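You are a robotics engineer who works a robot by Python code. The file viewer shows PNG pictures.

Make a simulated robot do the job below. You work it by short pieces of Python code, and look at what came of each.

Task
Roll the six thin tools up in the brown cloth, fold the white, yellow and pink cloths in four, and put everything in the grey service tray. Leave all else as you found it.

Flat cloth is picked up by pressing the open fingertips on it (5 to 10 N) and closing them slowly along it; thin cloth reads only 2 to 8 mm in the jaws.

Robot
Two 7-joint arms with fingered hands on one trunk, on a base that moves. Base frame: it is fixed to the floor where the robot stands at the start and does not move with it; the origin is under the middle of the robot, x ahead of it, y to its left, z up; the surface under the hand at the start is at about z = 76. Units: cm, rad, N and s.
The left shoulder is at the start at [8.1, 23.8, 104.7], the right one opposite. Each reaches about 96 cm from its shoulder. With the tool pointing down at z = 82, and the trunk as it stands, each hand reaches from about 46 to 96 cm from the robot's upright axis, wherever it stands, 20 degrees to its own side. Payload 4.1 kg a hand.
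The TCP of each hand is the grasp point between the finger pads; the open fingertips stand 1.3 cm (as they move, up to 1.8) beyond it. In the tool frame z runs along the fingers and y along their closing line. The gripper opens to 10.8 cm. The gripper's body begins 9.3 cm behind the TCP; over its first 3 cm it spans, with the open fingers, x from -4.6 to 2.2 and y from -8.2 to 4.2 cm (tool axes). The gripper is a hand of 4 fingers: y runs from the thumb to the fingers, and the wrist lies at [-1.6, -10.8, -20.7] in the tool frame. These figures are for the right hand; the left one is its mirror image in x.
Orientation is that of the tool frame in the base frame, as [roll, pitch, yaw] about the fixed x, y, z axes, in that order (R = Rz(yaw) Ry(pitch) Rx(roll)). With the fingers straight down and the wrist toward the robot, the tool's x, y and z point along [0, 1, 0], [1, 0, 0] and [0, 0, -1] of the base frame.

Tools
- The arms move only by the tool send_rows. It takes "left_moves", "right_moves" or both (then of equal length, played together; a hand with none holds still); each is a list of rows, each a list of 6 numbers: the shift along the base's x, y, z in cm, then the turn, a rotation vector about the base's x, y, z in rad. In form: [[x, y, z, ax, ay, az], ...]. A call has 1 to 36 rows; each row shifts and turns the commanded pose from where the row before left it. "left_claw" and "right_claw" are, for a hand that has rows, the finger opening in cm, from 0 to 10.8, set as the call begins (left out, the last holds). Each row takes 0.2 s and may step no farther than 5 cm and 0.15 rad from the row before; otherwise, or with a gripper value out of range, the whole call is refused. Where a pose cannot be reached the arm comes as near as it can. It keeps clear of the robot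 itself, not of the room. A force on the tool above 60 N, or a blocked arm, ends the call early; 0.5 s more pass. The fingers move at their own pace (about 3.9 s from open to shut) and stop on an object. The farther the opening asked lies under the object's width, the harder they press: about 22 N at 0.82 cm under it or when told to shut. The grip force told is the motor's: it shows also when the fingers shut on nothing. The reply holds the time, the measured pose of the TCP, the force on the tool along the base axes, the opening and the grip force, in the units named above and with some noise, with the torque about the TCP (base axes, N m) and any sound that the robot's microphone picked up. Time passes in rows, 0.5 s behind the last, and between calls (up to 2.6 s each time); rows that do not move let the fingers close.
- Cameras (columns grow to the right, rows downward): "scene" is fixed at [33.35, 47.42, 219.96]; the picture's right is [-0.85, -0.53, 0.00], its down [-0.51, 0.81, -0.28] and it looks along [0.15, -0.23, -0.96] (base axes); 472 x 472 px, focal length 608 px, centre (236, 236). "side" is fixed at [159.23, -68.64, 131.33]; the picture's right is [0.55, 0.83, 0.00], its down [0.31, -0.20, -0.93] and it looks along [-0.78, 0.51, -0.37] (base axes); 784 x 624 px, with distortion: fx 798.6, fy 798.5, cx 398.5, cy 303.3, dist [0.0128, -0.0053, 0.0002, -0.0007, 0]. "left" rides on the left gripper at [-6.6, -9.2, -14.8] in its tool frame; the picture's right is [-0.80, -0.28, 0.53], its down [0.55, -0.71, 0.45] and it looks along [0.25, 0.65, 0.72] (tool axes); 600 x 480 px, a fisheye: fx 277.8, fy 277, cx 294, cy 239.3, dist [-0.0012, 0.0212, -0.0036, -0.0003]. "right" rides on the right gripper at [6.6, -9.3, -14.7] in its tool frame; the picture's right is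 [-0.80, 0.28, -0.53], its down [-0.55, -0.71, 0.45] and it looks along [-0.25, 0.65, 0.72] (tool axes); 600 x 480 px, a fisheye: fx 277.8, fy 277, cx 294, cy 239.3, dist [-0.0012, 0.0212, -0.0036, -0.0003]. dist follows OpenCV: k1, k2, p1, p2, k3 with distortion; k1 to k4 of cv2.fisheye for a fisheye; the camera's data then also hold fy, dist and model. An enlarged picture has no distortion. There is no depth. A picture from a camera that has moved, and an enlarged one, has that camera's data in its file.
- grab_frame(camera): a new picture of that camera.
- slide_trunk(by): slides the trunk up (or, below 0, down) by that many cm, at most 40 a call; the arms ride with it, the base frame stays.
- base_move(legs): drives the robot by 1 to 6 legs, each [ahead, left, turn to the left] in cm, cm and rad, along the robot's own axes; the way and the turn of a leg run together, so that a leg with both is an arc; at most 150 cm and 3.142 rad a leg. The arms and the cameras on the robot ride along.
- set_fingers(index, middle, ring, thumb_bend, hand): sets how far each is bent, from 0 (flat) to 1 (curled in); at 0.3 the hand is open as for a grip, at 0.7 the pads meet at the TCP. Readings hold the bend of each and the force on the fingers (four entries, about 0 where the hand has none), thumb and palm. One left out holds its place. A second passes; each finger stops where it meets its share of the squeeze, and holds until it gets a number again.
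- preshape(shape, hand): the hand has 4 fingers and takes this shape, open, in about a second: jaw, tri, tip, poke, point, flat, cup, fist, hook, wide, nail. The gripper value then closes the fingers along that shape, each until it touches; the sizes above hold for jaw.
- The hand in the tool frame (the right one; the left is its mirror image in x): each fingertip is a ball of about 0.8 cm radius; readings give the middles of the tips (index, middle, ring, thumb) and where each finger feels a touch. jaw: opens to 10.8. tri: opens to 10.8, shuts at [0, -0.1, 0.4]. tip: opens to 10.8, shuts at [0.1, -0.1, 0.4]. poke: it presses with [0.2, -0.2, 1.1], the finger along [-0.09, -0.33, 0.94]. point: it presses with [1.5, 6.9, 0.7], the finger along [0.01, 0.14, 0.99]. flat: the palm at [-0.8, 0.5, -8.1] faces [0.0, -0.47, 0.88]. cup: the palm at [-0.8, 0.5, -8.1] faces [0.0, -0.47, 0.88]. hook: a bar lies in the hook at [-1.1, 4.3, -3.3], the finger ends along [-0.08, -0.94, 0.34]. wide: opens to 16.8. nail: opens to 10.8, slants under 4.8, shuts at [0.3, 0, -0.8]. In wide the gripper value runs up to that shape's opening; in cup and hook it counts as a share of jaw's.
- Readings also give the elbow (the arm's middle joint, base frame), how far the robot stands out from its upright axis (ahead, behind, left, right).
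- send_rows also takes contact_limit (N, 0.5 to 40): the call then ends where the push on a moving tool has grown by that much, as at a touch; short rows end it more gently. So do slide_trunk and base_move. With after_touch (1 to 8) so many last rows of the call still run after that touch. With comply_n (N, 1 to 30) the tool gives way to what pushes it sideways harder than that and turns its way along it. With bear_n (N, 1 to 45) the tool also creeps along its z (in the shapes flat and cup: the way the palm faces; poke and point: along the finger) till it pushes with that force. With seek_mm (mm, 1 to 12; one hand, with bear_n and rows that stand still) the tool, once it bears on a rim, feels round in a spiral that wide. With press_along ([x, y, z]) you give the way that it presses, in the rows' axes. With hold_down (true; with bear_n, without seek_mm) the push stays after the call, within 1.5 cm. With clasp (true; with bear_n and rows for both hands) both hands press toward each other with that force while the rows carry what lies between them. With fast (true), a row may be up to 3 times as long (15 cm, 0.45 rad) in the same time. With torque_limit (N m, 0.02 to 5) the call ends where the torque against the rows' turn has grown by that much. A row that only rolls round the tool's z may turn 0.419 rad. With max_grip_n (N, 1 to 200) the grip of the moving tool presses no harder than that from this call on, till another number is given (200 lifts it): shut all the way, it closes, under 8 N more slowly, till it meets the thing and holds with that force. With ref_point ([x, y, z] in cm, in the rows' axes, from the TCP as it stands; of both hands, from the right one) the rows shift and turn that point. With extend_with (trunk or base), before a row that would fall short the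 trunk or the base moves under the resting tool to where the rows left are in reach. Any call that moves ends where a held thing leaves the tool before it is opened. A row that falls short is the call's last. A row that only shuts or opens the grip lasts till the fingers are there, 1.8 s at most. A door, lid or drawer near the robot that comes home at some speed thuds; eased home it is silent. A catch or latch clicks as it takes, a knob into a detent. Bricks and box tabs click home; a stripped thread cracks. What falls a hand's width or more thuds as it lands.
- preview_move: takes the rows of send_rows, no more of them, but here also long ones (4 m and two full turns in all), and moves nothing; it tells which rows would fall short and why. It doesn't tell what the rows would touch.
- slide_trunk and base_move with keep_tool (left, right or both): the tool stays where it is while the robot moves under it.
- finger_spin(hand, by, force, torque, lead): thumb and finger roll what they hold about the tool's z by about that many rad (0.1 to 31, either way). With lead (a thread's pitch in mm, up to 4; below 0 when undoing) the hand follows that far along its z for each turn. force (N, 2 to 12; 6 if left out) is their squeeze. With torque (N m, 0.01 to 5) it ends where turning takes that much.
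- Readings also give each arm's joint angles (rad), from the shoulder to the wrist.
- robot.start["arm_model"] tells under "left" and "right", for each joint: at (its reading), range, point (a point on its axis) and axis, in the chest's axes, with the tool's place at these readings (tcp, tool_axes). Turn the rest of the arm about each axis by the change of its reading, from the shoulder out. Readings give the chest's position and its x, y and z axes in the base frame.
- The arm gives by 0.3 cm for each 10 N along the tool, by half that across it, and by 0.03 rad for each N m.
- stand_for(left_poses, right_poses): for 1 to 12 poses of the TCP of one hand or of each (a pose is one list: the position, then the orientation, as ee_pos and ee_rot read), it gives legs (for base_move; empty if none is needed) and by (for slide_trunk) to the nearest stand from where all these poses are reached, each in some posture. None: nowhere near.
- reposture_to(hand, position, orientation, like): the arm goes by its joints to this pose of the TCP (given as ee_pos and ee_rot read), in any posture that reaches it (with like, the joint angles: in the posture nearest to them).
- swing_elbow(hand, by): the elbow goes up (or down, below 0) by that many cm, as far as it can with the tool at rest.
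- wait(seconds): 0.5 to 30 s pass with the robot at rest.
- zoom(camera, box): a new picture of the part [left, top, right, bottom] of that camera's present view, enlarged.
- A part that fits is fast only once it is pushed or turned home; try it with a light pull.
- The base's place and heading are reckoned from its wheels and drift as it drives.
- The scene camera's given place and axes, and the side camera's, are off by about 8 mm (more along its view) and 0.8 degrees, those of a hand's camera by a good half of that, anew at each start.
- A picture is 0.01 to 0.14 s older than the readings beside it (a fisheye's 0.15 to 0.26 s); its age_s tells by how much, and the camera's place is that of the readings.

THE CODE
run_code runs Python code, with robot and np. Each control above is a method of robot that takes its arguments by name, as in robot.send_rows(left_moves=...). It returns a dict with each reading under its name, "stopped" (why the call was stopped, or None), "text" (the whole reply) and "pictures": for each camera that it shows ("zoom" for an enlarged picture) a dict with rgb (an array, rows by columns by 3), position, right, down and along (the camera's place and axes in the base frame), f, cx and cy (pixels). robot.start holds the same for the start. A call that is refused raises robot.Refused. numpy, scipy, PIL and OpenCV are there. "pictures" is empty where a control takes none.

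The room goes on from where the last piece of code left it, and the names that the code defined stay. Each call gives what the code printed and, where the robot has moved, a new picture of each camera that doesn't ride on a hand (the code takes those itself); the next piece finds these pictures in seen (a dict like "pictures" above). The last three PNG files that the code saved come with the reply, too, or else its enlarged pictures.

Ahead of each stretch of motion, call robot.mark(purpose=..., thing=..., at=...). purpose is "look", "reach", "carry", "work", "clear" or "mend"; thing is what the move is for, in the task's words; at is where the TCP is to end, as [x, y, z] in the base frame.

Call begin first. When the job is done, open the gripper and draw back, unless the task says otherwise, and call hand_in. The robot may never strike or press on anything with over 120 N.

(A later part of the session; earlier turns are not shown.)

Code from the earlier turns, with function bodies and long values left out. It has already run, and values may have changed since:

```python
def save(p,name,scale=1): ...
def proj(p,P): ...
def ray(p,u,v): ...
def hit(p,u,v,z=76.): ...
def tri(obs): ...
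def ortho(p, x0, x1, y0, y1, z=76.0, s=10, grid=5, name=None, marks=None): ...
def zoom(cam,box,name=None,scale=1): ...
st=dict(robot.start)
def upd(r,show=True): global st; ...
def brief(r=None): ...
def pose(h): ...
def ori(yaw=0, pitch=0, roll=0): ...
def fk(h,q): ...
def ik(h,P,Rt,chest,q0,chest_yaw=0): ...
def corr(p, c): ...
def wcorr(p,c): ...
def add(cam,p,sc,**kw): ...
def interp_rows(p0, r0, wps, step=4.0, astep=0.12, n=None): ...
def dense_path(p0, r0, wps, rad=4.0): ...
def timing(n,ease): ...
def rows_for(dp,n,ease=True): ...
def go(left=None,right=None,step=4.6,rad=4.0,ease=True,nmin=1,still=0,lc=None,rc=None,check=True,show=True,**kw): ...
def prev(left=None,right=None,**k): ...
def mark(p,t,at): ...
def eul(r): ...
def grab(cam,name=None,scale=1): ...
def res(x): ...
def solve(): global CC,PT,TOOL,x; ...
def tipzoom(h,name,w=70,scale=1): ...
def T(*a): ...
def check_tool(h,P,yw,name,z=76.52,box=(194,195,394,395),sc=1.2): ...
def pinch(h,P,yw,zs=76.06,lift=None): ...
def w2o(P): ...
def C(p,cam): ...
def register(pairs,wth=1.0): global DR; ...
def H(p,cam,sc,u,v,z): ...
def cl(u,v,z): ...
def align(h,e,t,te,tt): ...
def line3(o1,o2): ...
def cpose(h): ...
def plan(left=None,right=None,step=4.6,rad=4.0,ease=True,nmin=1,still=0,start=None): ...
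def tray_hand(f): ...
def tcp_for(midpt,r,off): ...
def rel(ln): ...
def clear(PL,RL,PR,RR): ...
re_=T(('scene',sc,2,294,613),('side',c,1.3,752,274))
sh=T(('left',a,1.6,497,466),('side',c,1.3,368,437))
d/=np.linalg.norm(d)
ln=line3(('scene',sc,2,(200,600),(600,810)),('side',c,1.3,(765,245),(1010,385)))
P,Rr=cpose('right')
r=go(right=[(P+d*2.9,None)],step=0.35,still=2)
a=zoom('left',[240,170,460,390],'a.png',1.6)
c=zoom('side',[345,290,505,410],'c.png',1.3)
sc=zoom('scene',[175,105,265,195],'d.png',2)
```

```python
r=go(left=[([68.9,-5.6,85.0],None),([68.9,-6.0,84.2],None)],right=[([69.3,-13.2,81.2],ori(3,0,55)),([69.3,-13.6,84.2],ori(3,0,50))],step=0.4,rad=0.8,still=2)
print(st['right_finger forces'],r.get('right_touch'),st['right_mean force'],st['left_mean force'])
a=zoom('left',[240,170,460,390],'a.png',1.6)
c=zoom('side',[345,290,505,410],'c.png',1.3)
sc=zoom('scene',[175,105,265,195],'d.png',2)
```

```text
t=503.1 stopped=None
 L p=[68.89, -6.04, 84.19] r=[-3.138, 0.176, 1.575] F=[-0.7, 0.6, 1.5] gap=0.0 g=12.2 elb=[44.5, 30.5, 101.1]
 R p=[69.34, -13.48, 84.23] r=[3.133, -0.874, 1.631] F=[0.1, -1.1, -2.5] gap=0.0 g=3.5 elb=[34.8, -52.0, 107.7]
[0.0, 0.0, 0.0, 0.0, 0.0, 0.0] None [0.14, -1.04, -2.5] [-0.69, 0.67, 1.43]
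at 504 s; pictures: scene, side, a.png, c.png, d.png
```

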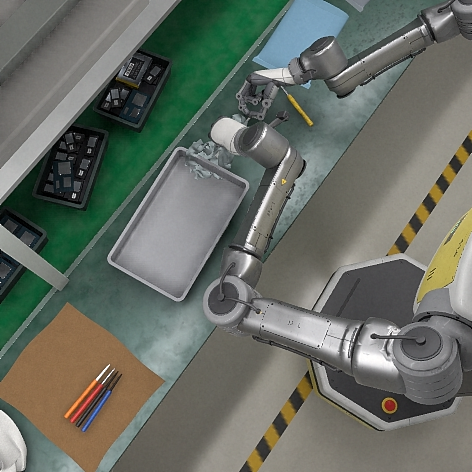

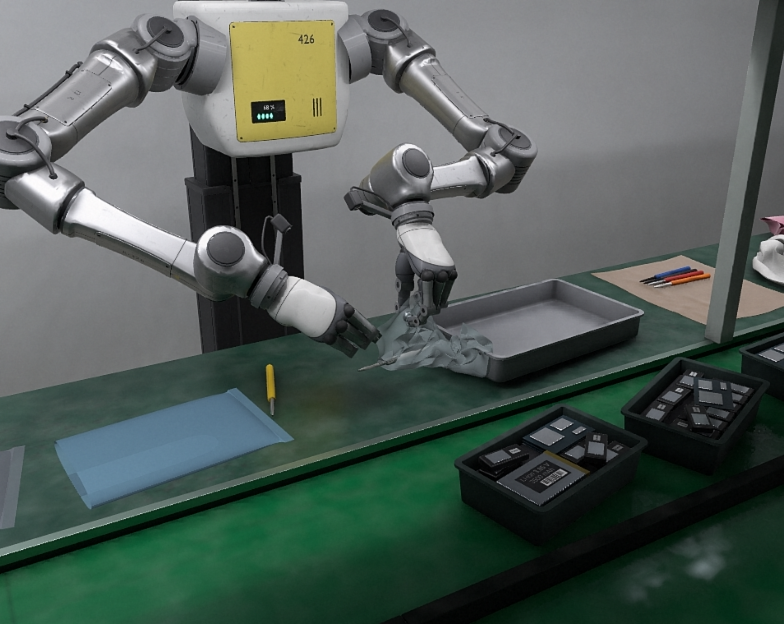

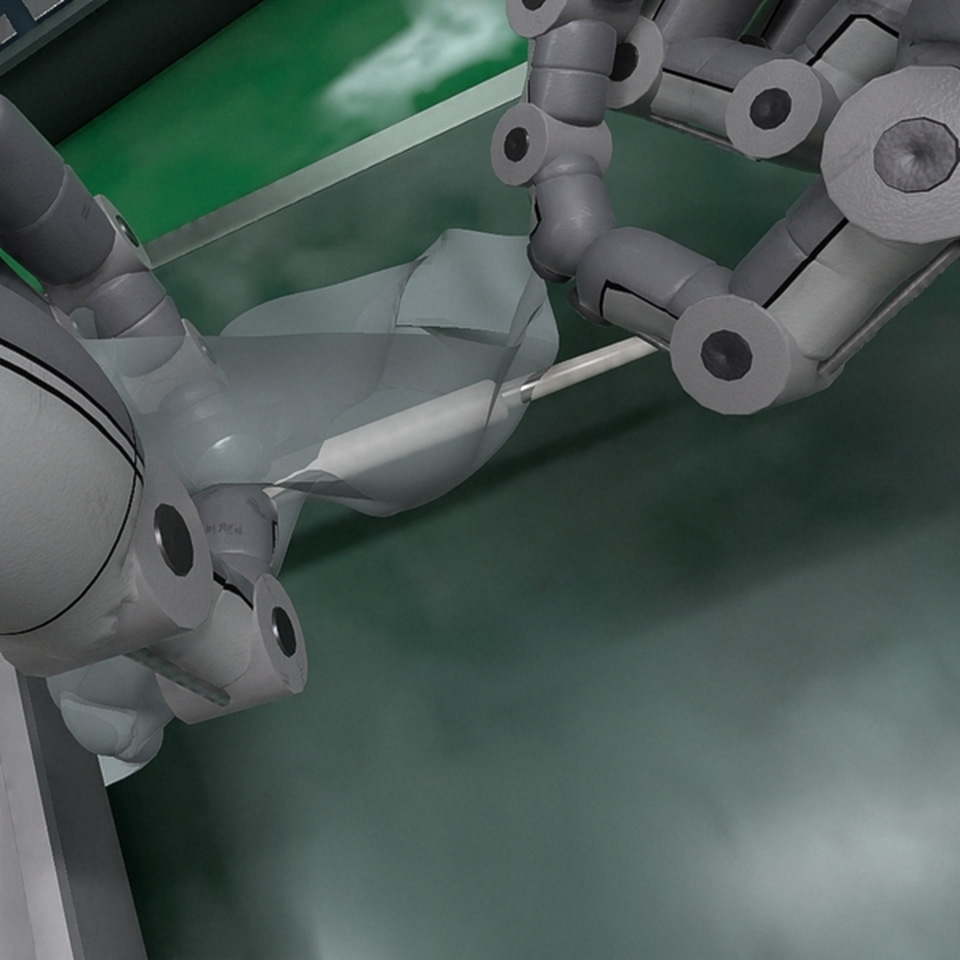

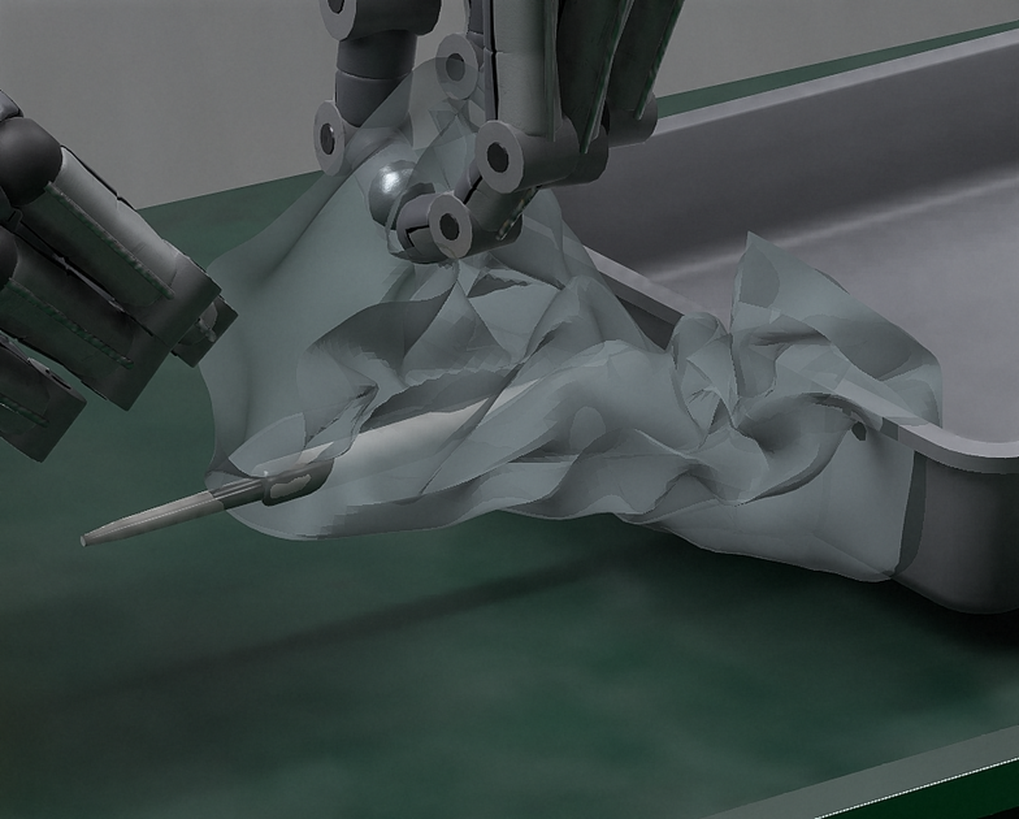

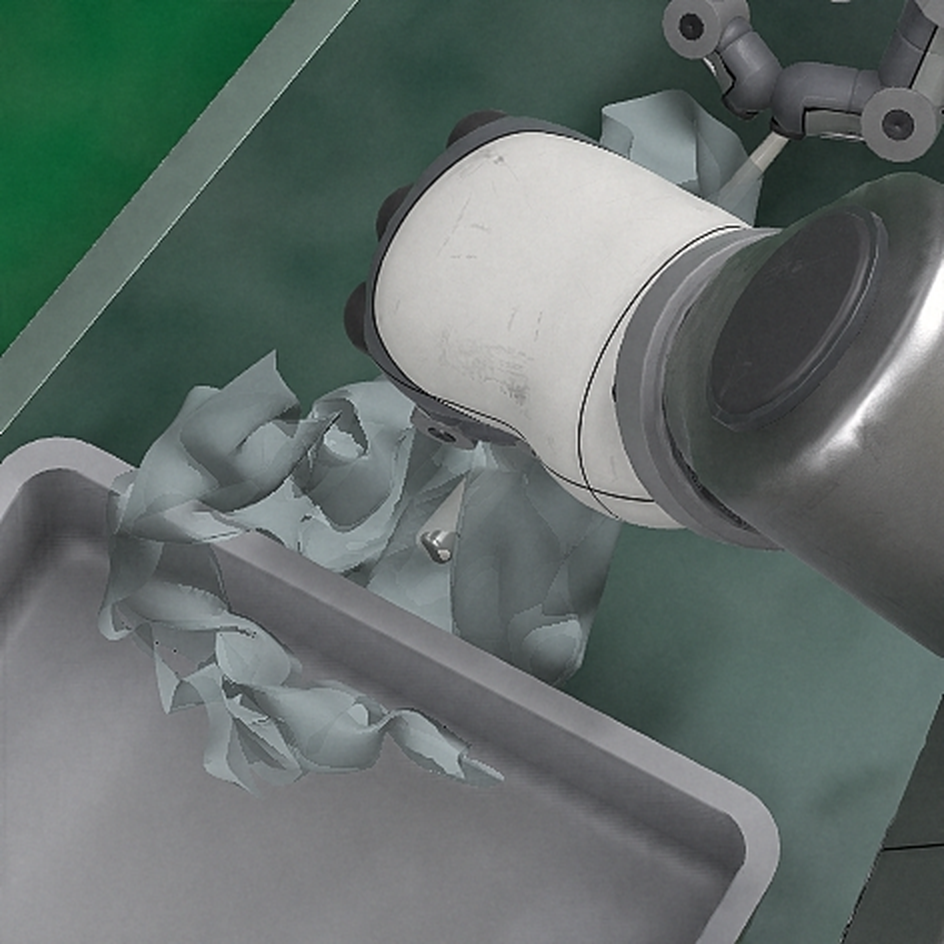

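```python
mark('mend','silver tool',[69,-15,80])
r=go(left=[([68.9,-6.3,83.6],None)],right=[([69.3,-20,87],ori(0,0,30))],step=1.6,lc=5.5,still=3)
r=go(left=[([69.5,-5.0,87.5],ori(0,0,-10)),([69,5,90],ori(0,0,-15))],step=1.6,rad=2)
r=robot.preshape(shape='tri',hand='right'); upd(r)
print(st['right_fingertips'])
a=zoom('left',[300,150,520,370],'a.png',1.6)
c=zoom('side',[335,300,495,420],'c.png',1.3)
sc=zoom('scene',[185,85,285,185],'d.png',2)
```

```text
t=506.3 stopped=None
 L p=[68.83, -6.33, 83.58] r=[-3.138, 0.176, 1.575] F=[0.1, 0.4, 1.3] gap=5.59 g=0.1 elb=[44.4, 30.2, 100.9]
 R p=[69.21, -20.01, 86.99] r=[-3.134, -0.52, 1.57] F=[0.7, 0.2, -1.9] gap=0.0 g=3.2 elb=[36.2, -53.5, 118.7]
t=509.0 stopped=None
 L p=[69.0, 5.0, 90.01] r=[-3.14, 0.26, 1.568] F=[-0.5, 0.0, 1.0] gap=5.59 g=0.2 elb=[41.8, 41.5, 103.8]
 R p=[69.21, -19.99, 87.0] r=[-3.134, -0.52, 1.572] F=[0.9, -0.1, -1.7] gap=0.0 g=3.3 elb=[36.1, -53.5, 118.6]
t=509.9 stopped=None
 L p=[69.05, 5.0, 90.01] r=[-3.14, 0.26, 1.568] F=[-0.4, 0.0, 1.2] gap=5.59 g=0.1 elb=[41.8, 41.5, 103.8]
 R p=[69.22, -19.98, 87.0] r=[-3.134, -0.52, 1.572] F=[0.8, -0.1, -1.7] gap=10.19 g=0.1 elb=[36.1, -53.5, 118.6]
[[0.82, 6.02, 0.42], [-1.09, 5.19, 0.4], [-2.68, -0.77, -6.0], [-0.77, -5.83, 0.34]]
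at 510 s; pictures: scene, side, a.png, c.png, d.png
```

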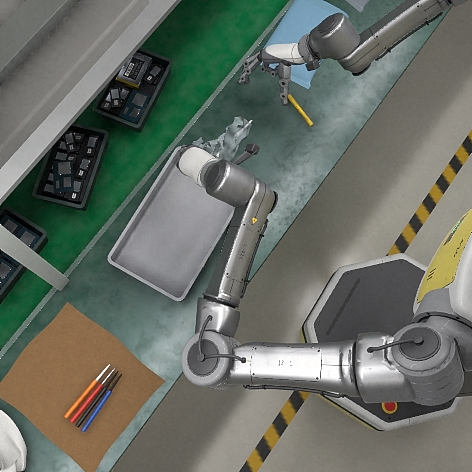

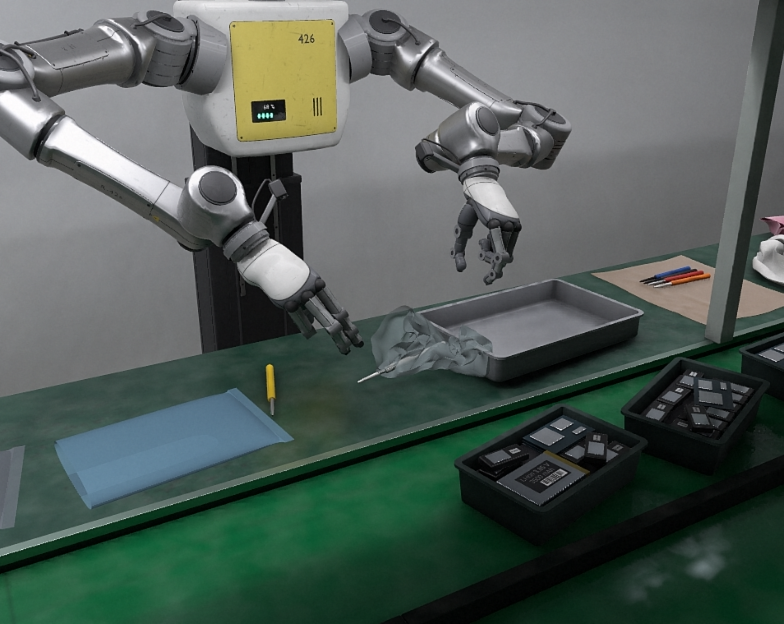

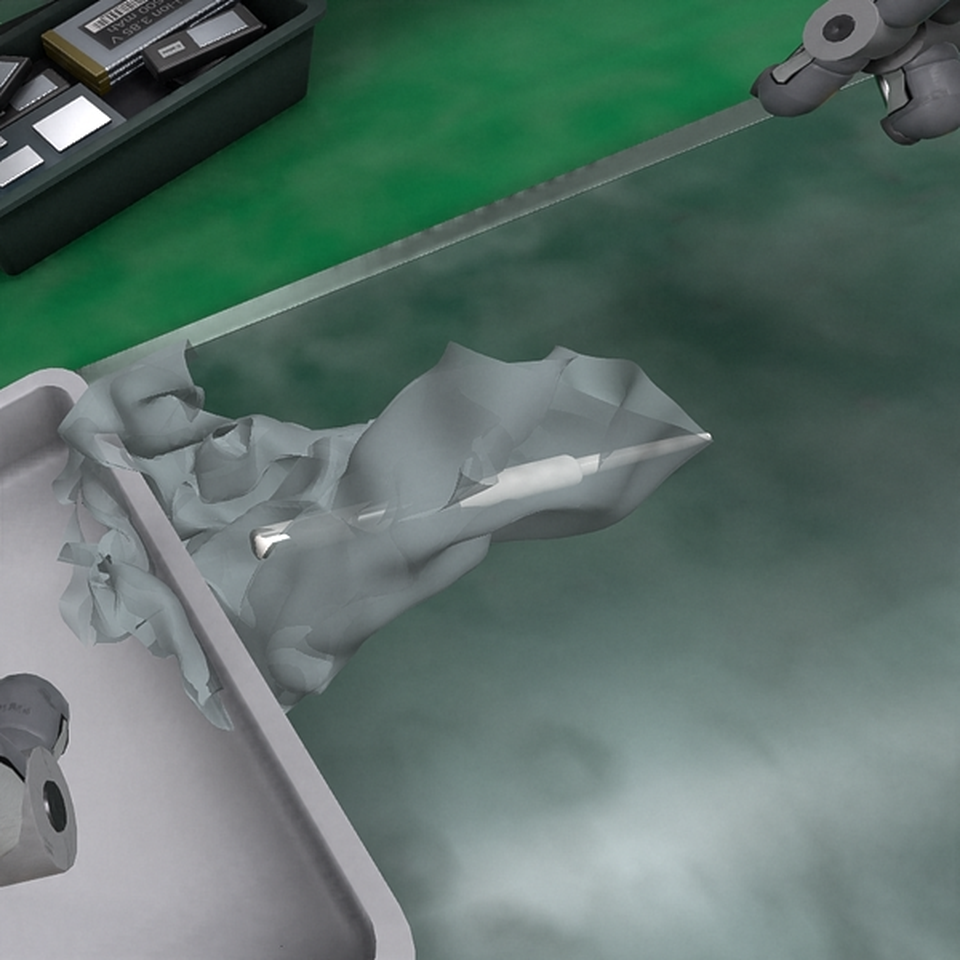

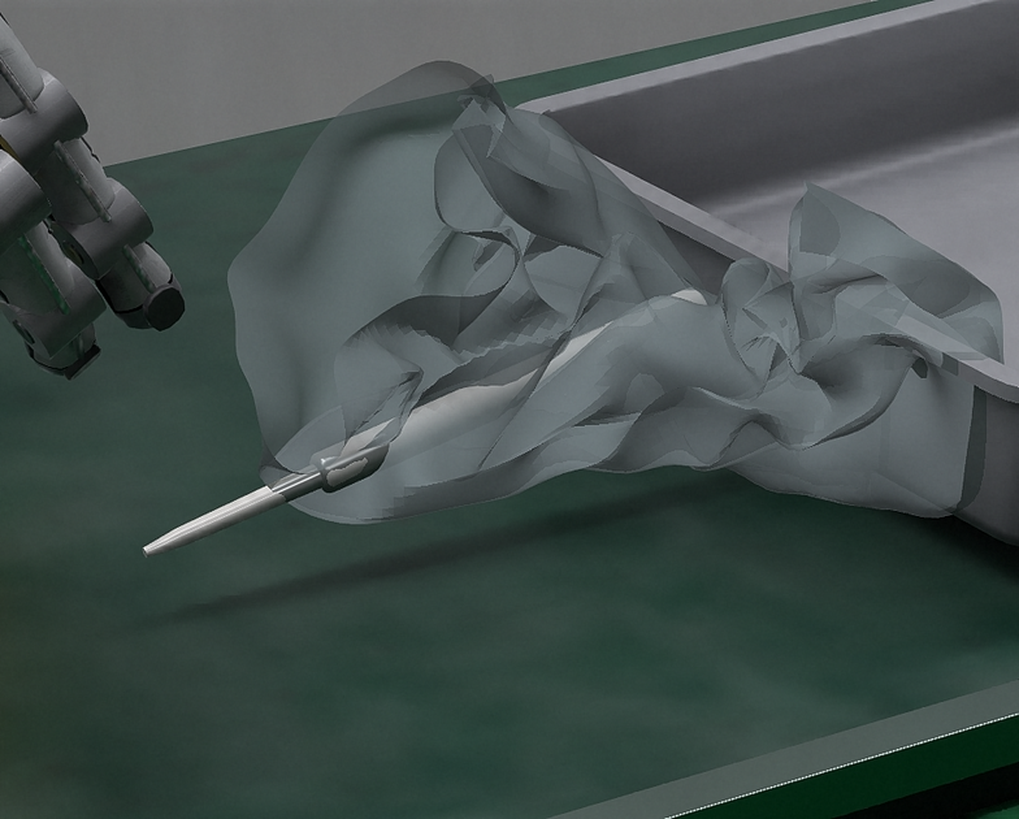

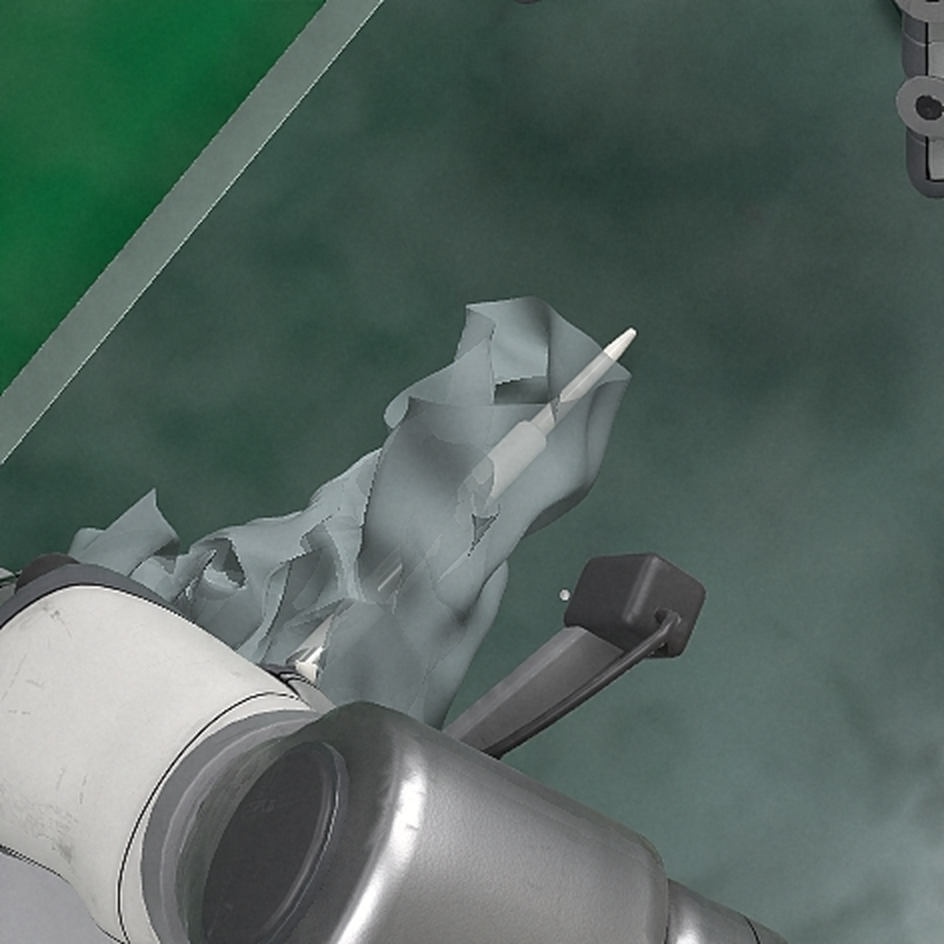

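```python
ti=T(('left',a,1.6,710,437),('scene',sc,2,632,332),('side',c,1.3,146,552)); print('tip',ti)
sh=T(('left',a,1.6,578,467),('scene',sc,2,537,428),('side',c,1.3,320,473)); print('sh',sh)
re_=T(('left',a,1.6,260,545),('side',c,1.3,706,302)); print('rear',re_)
d=re_[0]-ti[0]; print(np.linalg.norm(d)); d/=np.linalg.norm(d); print(d,np.degrees(np.arctan2(-d[0],d[1])),np.degrees(np.arcsin(d[2])))
print('sail front',T(('scene',sc,2,468,305),('side',c,1.3,228,275)),T(('scene',sc,2,630,376),('left',a,1.6,708,437)))
print('sail top',T(('left',a,1.6,450,342),('scene',sc,2,410,397)))
b=zoom('right',[100,170,360,430],'b.png',1.6)
```

```text
tip (array([ 69.67, -15.93,  77.74]), array([0.18, 0.13, 0.06]))
sh (array([ 70.04, -11.6 ,  78.74]), array([0.18, 0.08, 0.12]))
rear (array([70.94, -1.47, 80.9 ]), array([0.17, 0.17]))
14.855642025843247
[0.08548941 0.97336756 0.2127138 ] -5.019322286689952 12.281435180766486
sail front (array([ 71.22, -12.7 ,  84.06]), array([1.64, 1.64])) (array([ 67.28, -11.59,  84.68]), array([0.02, 0.02]))
sail top (array([70.84, -6.89, 87.59]), array([0.13, 0.13]))
at 510 s; pictures: b.png
```

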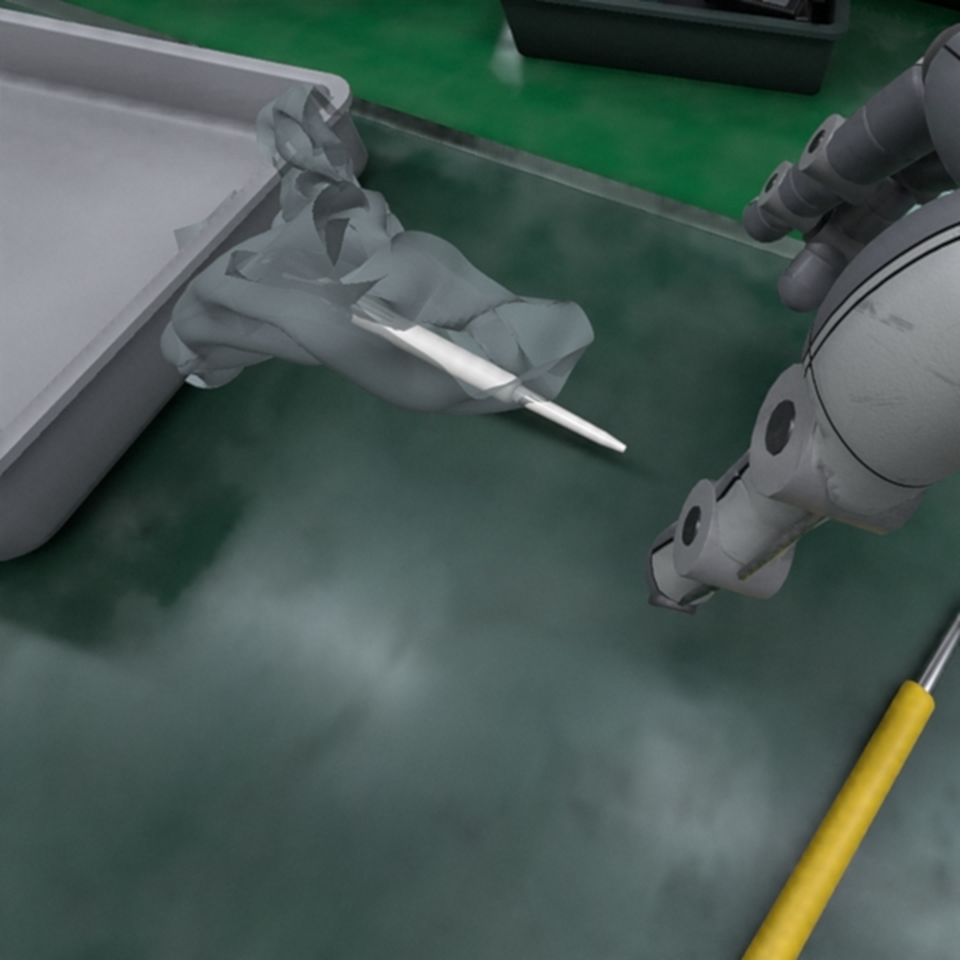

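```python
Rt=ori(-5,0,12.3)
G=ti[0]+d*1.8
Pt=G-Rt.apply([0,-0.1,0.4]); print(Pt, clear(*pose('left'),Pt,Rt))
r=go(right=[(Pt+[0,-2.2,3.5],Rt),(Pt+[0,-0.3,0.6],Rt),(Pt,Rt)],step=0.9,rad=1.5,rc=2.4,still=3)
P,Rr=pose('right'); print(st['right_fingertips'])
for t in st['right_fingertips']: print((P+Rr.apply(t)).round(2))
b=zoom('right',[194,215,394,415],'b.png',1.6)
c=zoom('side',[335,325,435,400],'c.png',1.3)
a=zoom('left',[380,170,520,310],'a.png',1.6)
```

```text
[ 69.91607367 -14.27154187  78.51370306] [(17.3, 'cam', 'cam'), (18.7, 'body', 'cam'), (20.0, 'pip', 'cam')]
t=514.8 stopped=None
 L p=[69.05, 5.04, 90.01] r=[-3.14, 0.26, 1.568] F=[-1.1, 0.8, 0.3] gap=5.59 g=0.1 elb=[41.8, 41.5, 103.8]
 R p=[69.95, -14.32, 78.49] r=[3.136, -0.213, 1.481] F=[1.3, -0.2, 0.1] gap=2.48 g=0.0 elb=[43.2, -45.6, 114.0]
[[0.84, 1.81, 0.35], [-0.89, 1.96, 0.4], [-2.68, -0.77, -6.0], [-0.14, -2.1, 0.26]]
[ 71.83 -13.59  78.34]
[ 71.83 -15.28  77.92]
[ 68.8  -18.12  83.78]
[ 67.85 -14.21  78.19]
at 516 s; pictures: scene, side, b.png, c.png, a.png
```

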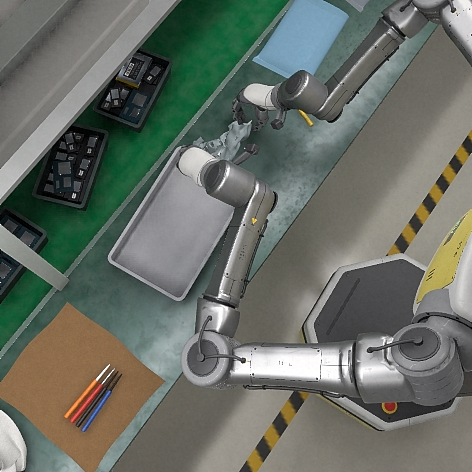

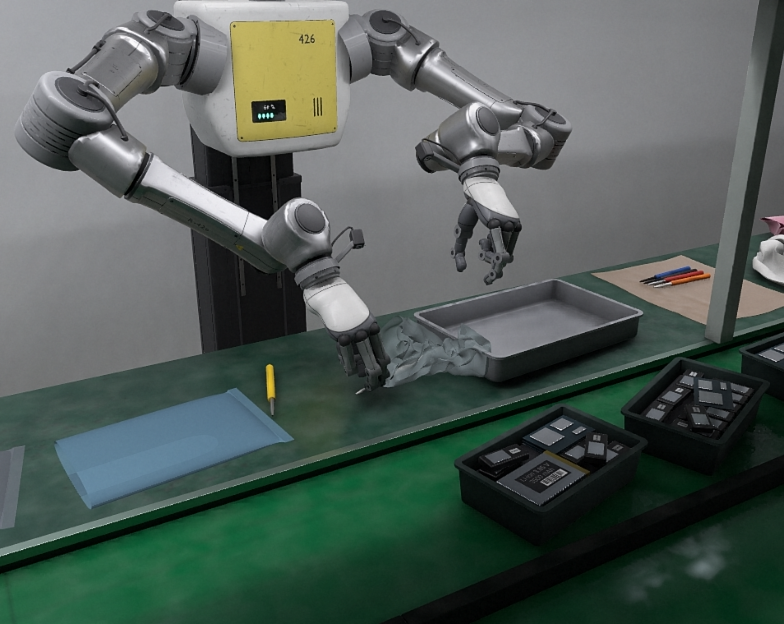

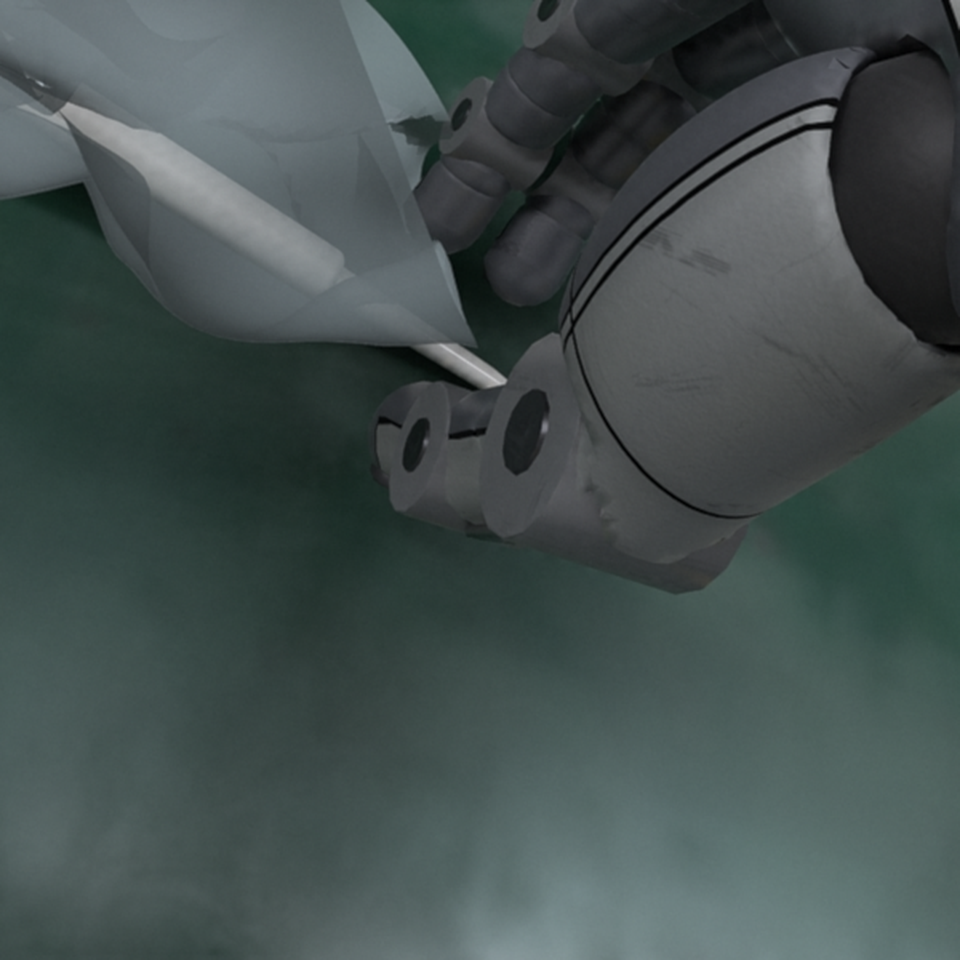

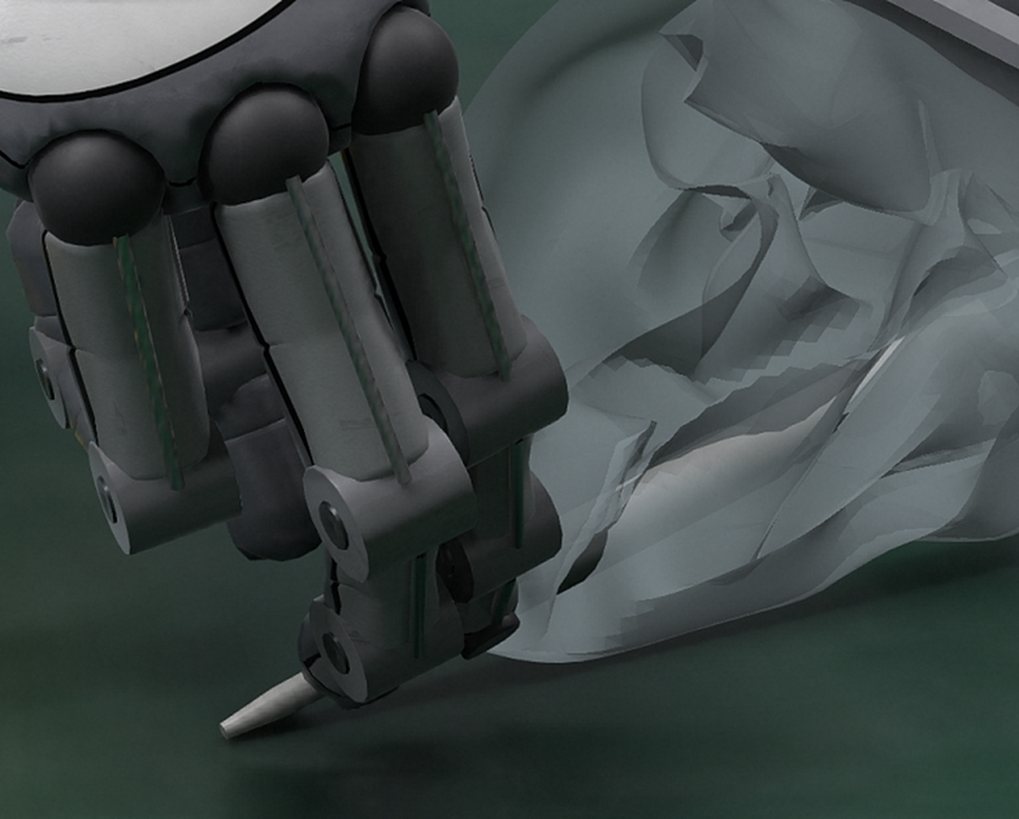

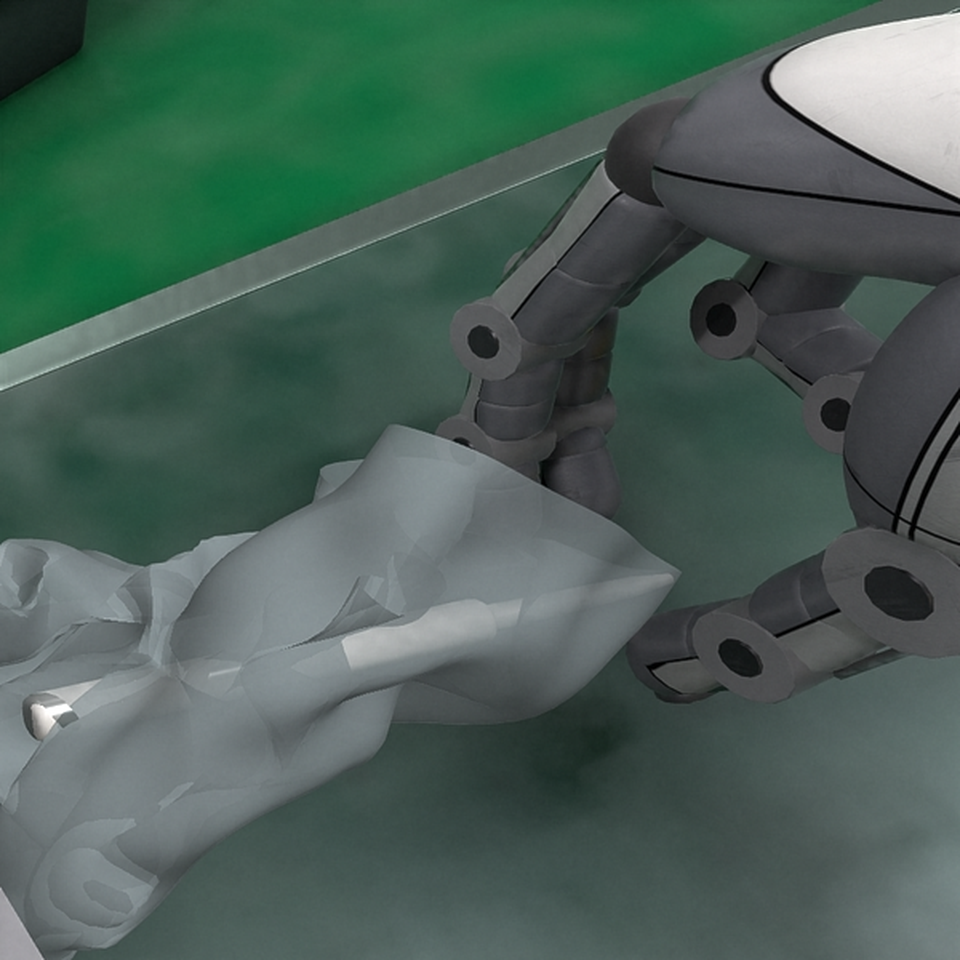

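```python
ti=T(('left',a,1.6,672,579),('side',c,1.3,226,730)); print('tip',ti)
sh=T(('left',a,1.6,490,618),('right',b,1.6,330,274)); print('sh',sh)
ln=line3(('right',b,1.6,(500,385),(110,140)),('side',c,1.3,(226,730),(305,688))); print(ln)
ln2=line3(('left',a,1.6,(672,579),(42,716)),('side',c,1.3,(226,730),(305,688))); print(ln2)
for z in (80,80.5,81,81.5,82): Q=H(a,'left',1.6,42,716,z); print(Q.round(2),np.linalg.norm(Q-ti[0]).round(2))
sc=zoom('scene',[200,90,280,170],'d.png',2)
c2=zoom('side',[335,300,495,420],'c.png',1.3)
```

```text
tip (array([ 70.03, -16.41,  76.18]), array([0.16, 0.16]))
sh (array([ 69.99, -11.89,  78.14]), array([0.03, 0.03]))
plane angle 86.0
(array([ 70.17073667, -15.09108487,  76.44218163]), array([0.05679871, 0.96184937, 0.26761856]))
plane angle 80.0
(array([ 70.1352174 , -15.13247635,  76.40586907]), array([0.07050522, 0.95826373, 0.2770553 ]))
[71.12 -2.34 80.  ] 14.62
[70.91 -2.25 80.5 ] 14.83
[70.7  -2.16 81.  ] 15.06
[70.49 -2.06 81.5 ] 15.31
[70.27 -1.97 82.  ] 15.57
at 519 s; pictures: d.png, c.png
```

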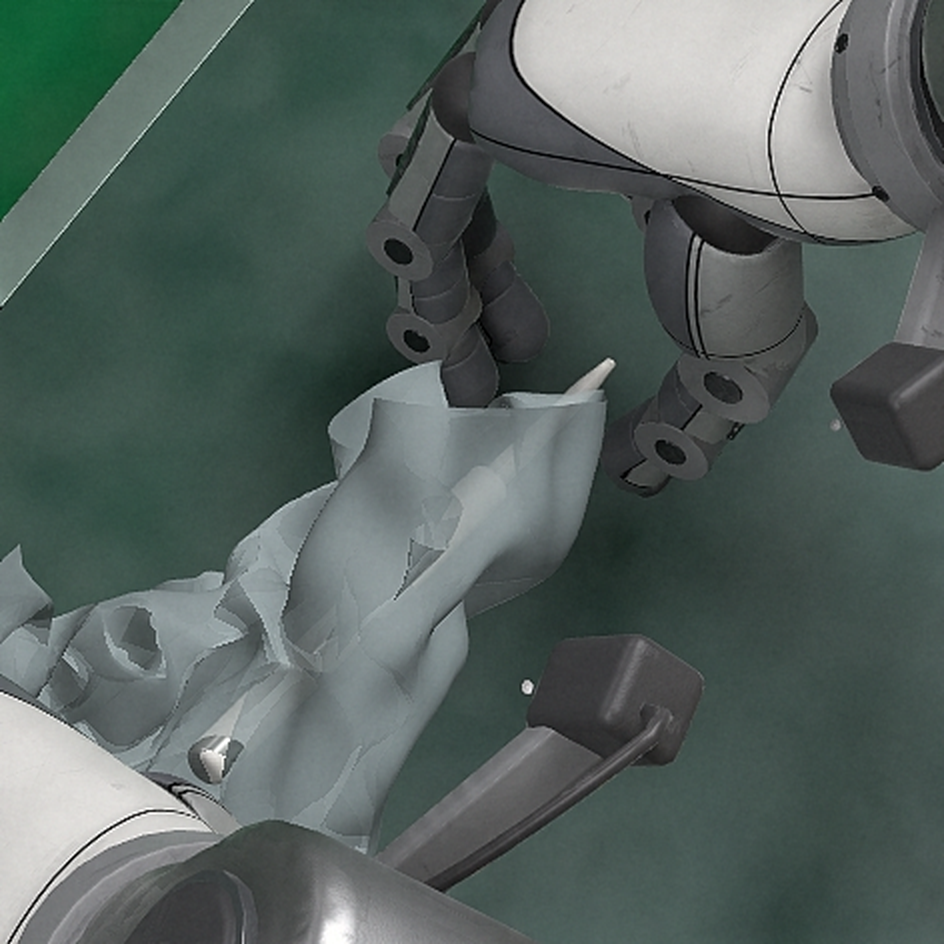

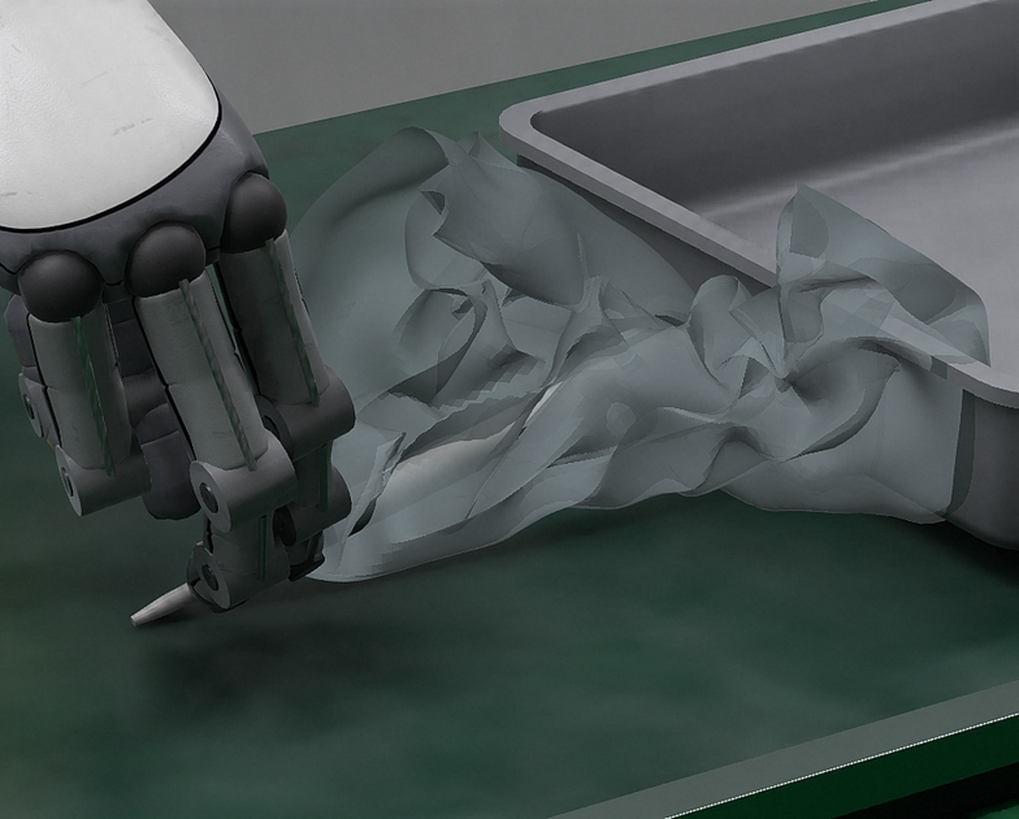

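```python
r=go(right=[([70.15,-15.0,78.3],ori(-4,0,12)),([70.2,-14.95,77.55],ori(-4,0,11))],step=0.4,rad=0.3,still=3)
P,Rr=pose('right'); print(st['right_fingertips'],st['right_finger forces'])
for t in st['right_fingertips']: print((P+Rr.apply(t)).round(2))
b=zoom('right',[194,215,394,415],'b.png',1.6)
c=zoom('side',[335,340,435,415],'c.png',1.3)
sc=zoom('scene',[215,95,275,155],'d.png',2)
a=zoom('left',[380,170,520,310])
```

```text
t=523.2 stopped=None
 L p=[69.05, 5.04, 90.01] r=[-3.14, 0.26, 1.568] F=[-1.0, 0.6, 0.3] gap=5.59 g=0.1 elb=[41.8, 41.5, 103.8]
 R p=[70.16, -14.95, 77.58] r=[-3.138, -0.194, 1.5] F=[0.7, -0.1, 0.5] gap=2.48 g=0.1 elb=[43.2, -45.5, 113.9]
[[0.84, 1.81, 0.35], [-0.89, 1.96, 0.4], [-2.68, -0.77, -6.0], [-0.14, -2.1, 0.26]] [0.0, 0.0, 0.0, 0.0, 0.1, 0.0]
[ 72.03 -14.19  77.39]
[ 72.06 -15.88  77.01]
[ 69.15 -18.67  82.95]
[ 68.06 -14.89  77.31]
at 524 s; pictures: scene, side, b.png, c.png, d.png
```

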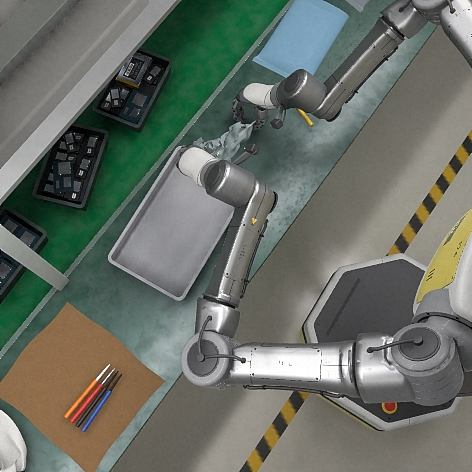

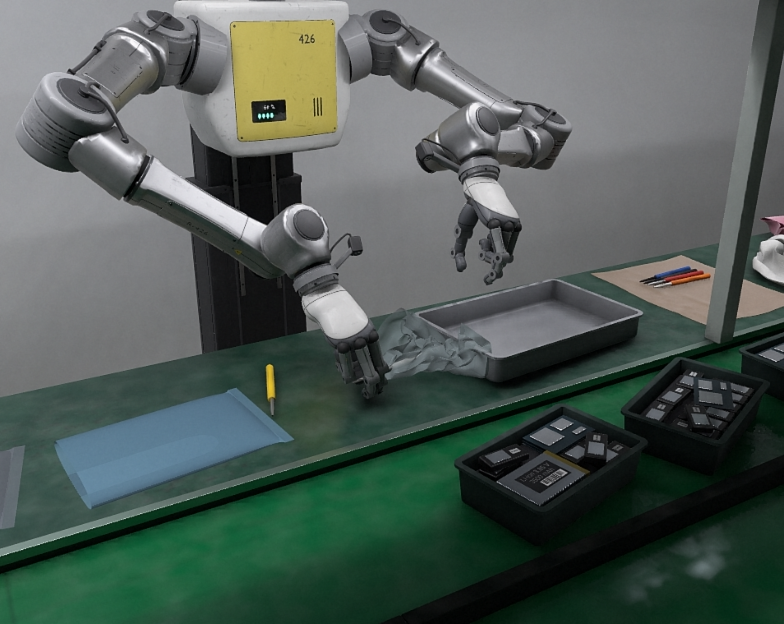

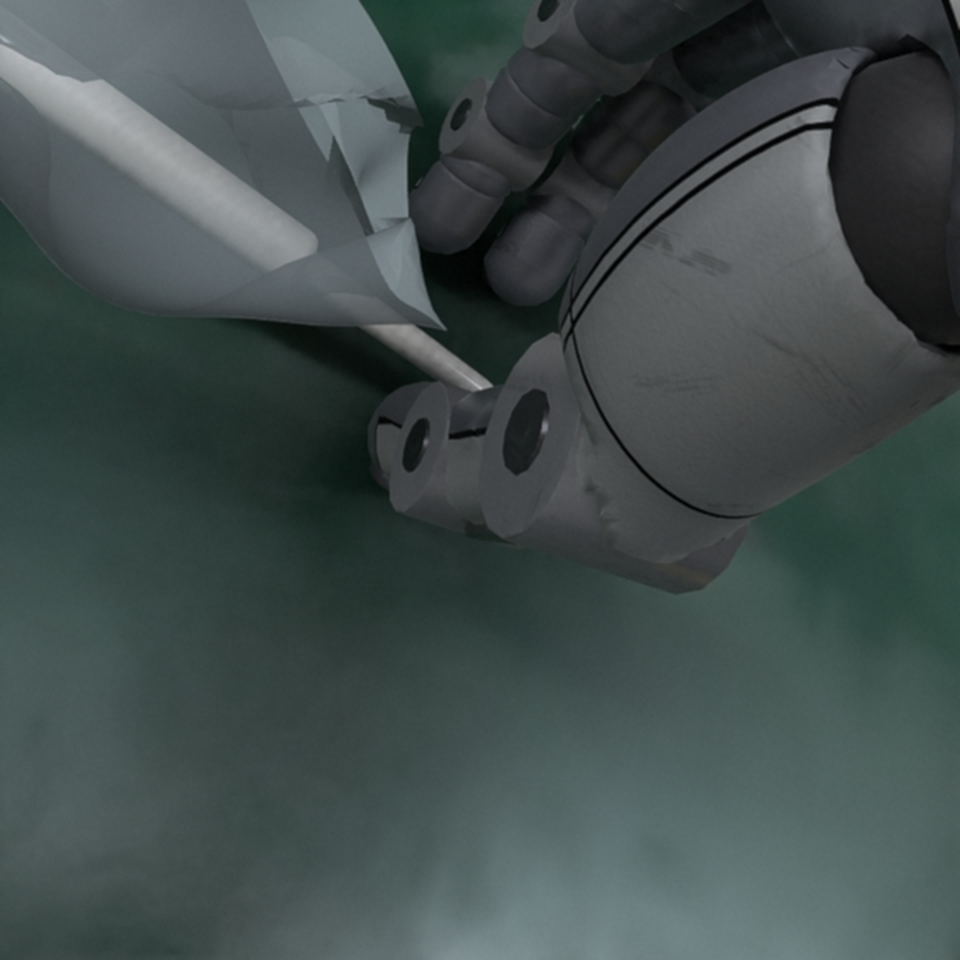

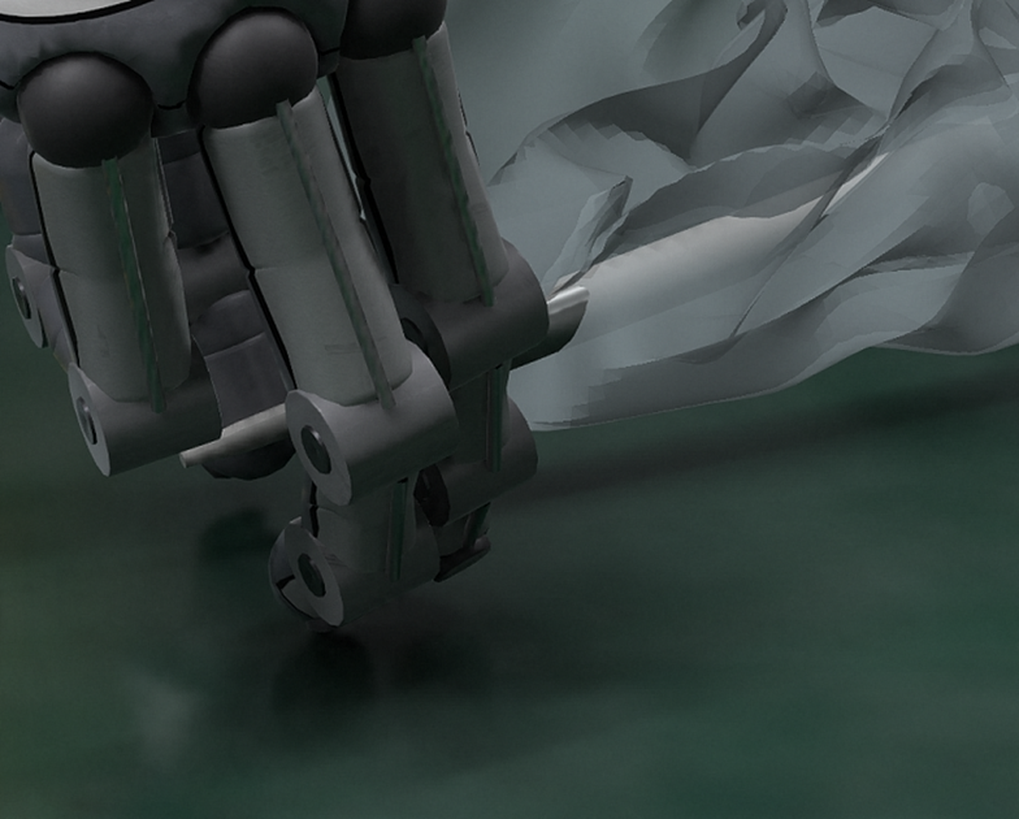

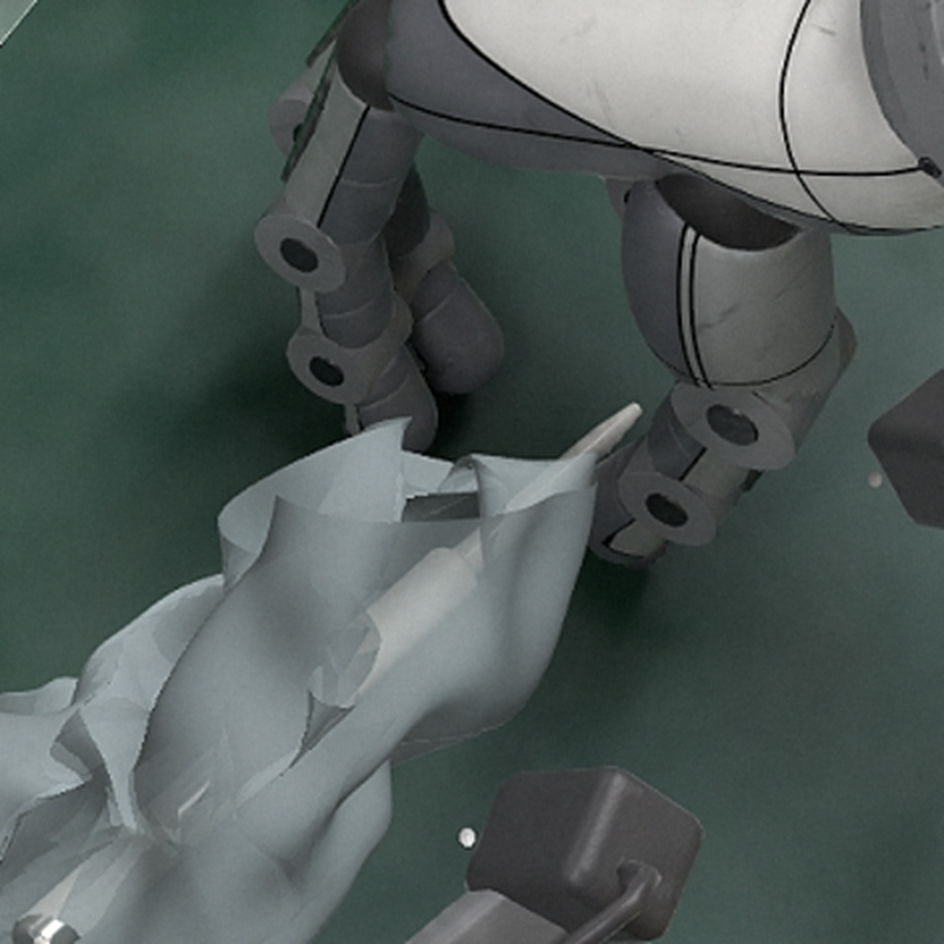

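```python
ti=T(('scene',sc,2,638,408),('side',c,1.3,184,459)); print('tip',ti)
ln=line3(('right',b,1.6,(482,385),(50,95)),('side',c,1.3,(184,459),(575,310))); print(ln)
print('sh',T(('scene',sc,2,455,568),('right',b,1.6,300,260)))
p0,dd=ln
P,Rr=pose('right')
for s in np.arange(-4,3,1.0):
    Q=p0+dd*s; print(Q.round(2),Rr.inv().apply(Q-P).round(2))
```

```text
tip (array([ 68.86, -16.24,  77.44]), array([0.01, 0.01]))
plane angle 88.0
(array([ 69.05876951, -15.48533261,  77.63295351]), array([0.11959991, 0.97784243, 0.17181399]))
sh (array([ 69.62, -11.89,  78.11]), array([0., 0.]))
[ 68.58 -19.4   76.95] [-4.58 -1.26 -0.25]
[ 68.7  -18.42  77.12] [-3.59 -1.21 -0.23]
[ 68.82 -17.44  77.29] [-2.59 -1.16 -0.21]
[ 68.94 -16.46  77.46] [-1.59 -1.11 -0.19]
[ 69.06 -15.49  77.63] [-0.59 -1.06 -0.17]
[ 69.18 -14.51  77.8 ] [ 0.41 -1.01 -0.15]
[ 69.3  -13.53  77.98] [ 1.41 -0.96 -0.12]
at 524 s; pictures: none, as the robot has not moved
```

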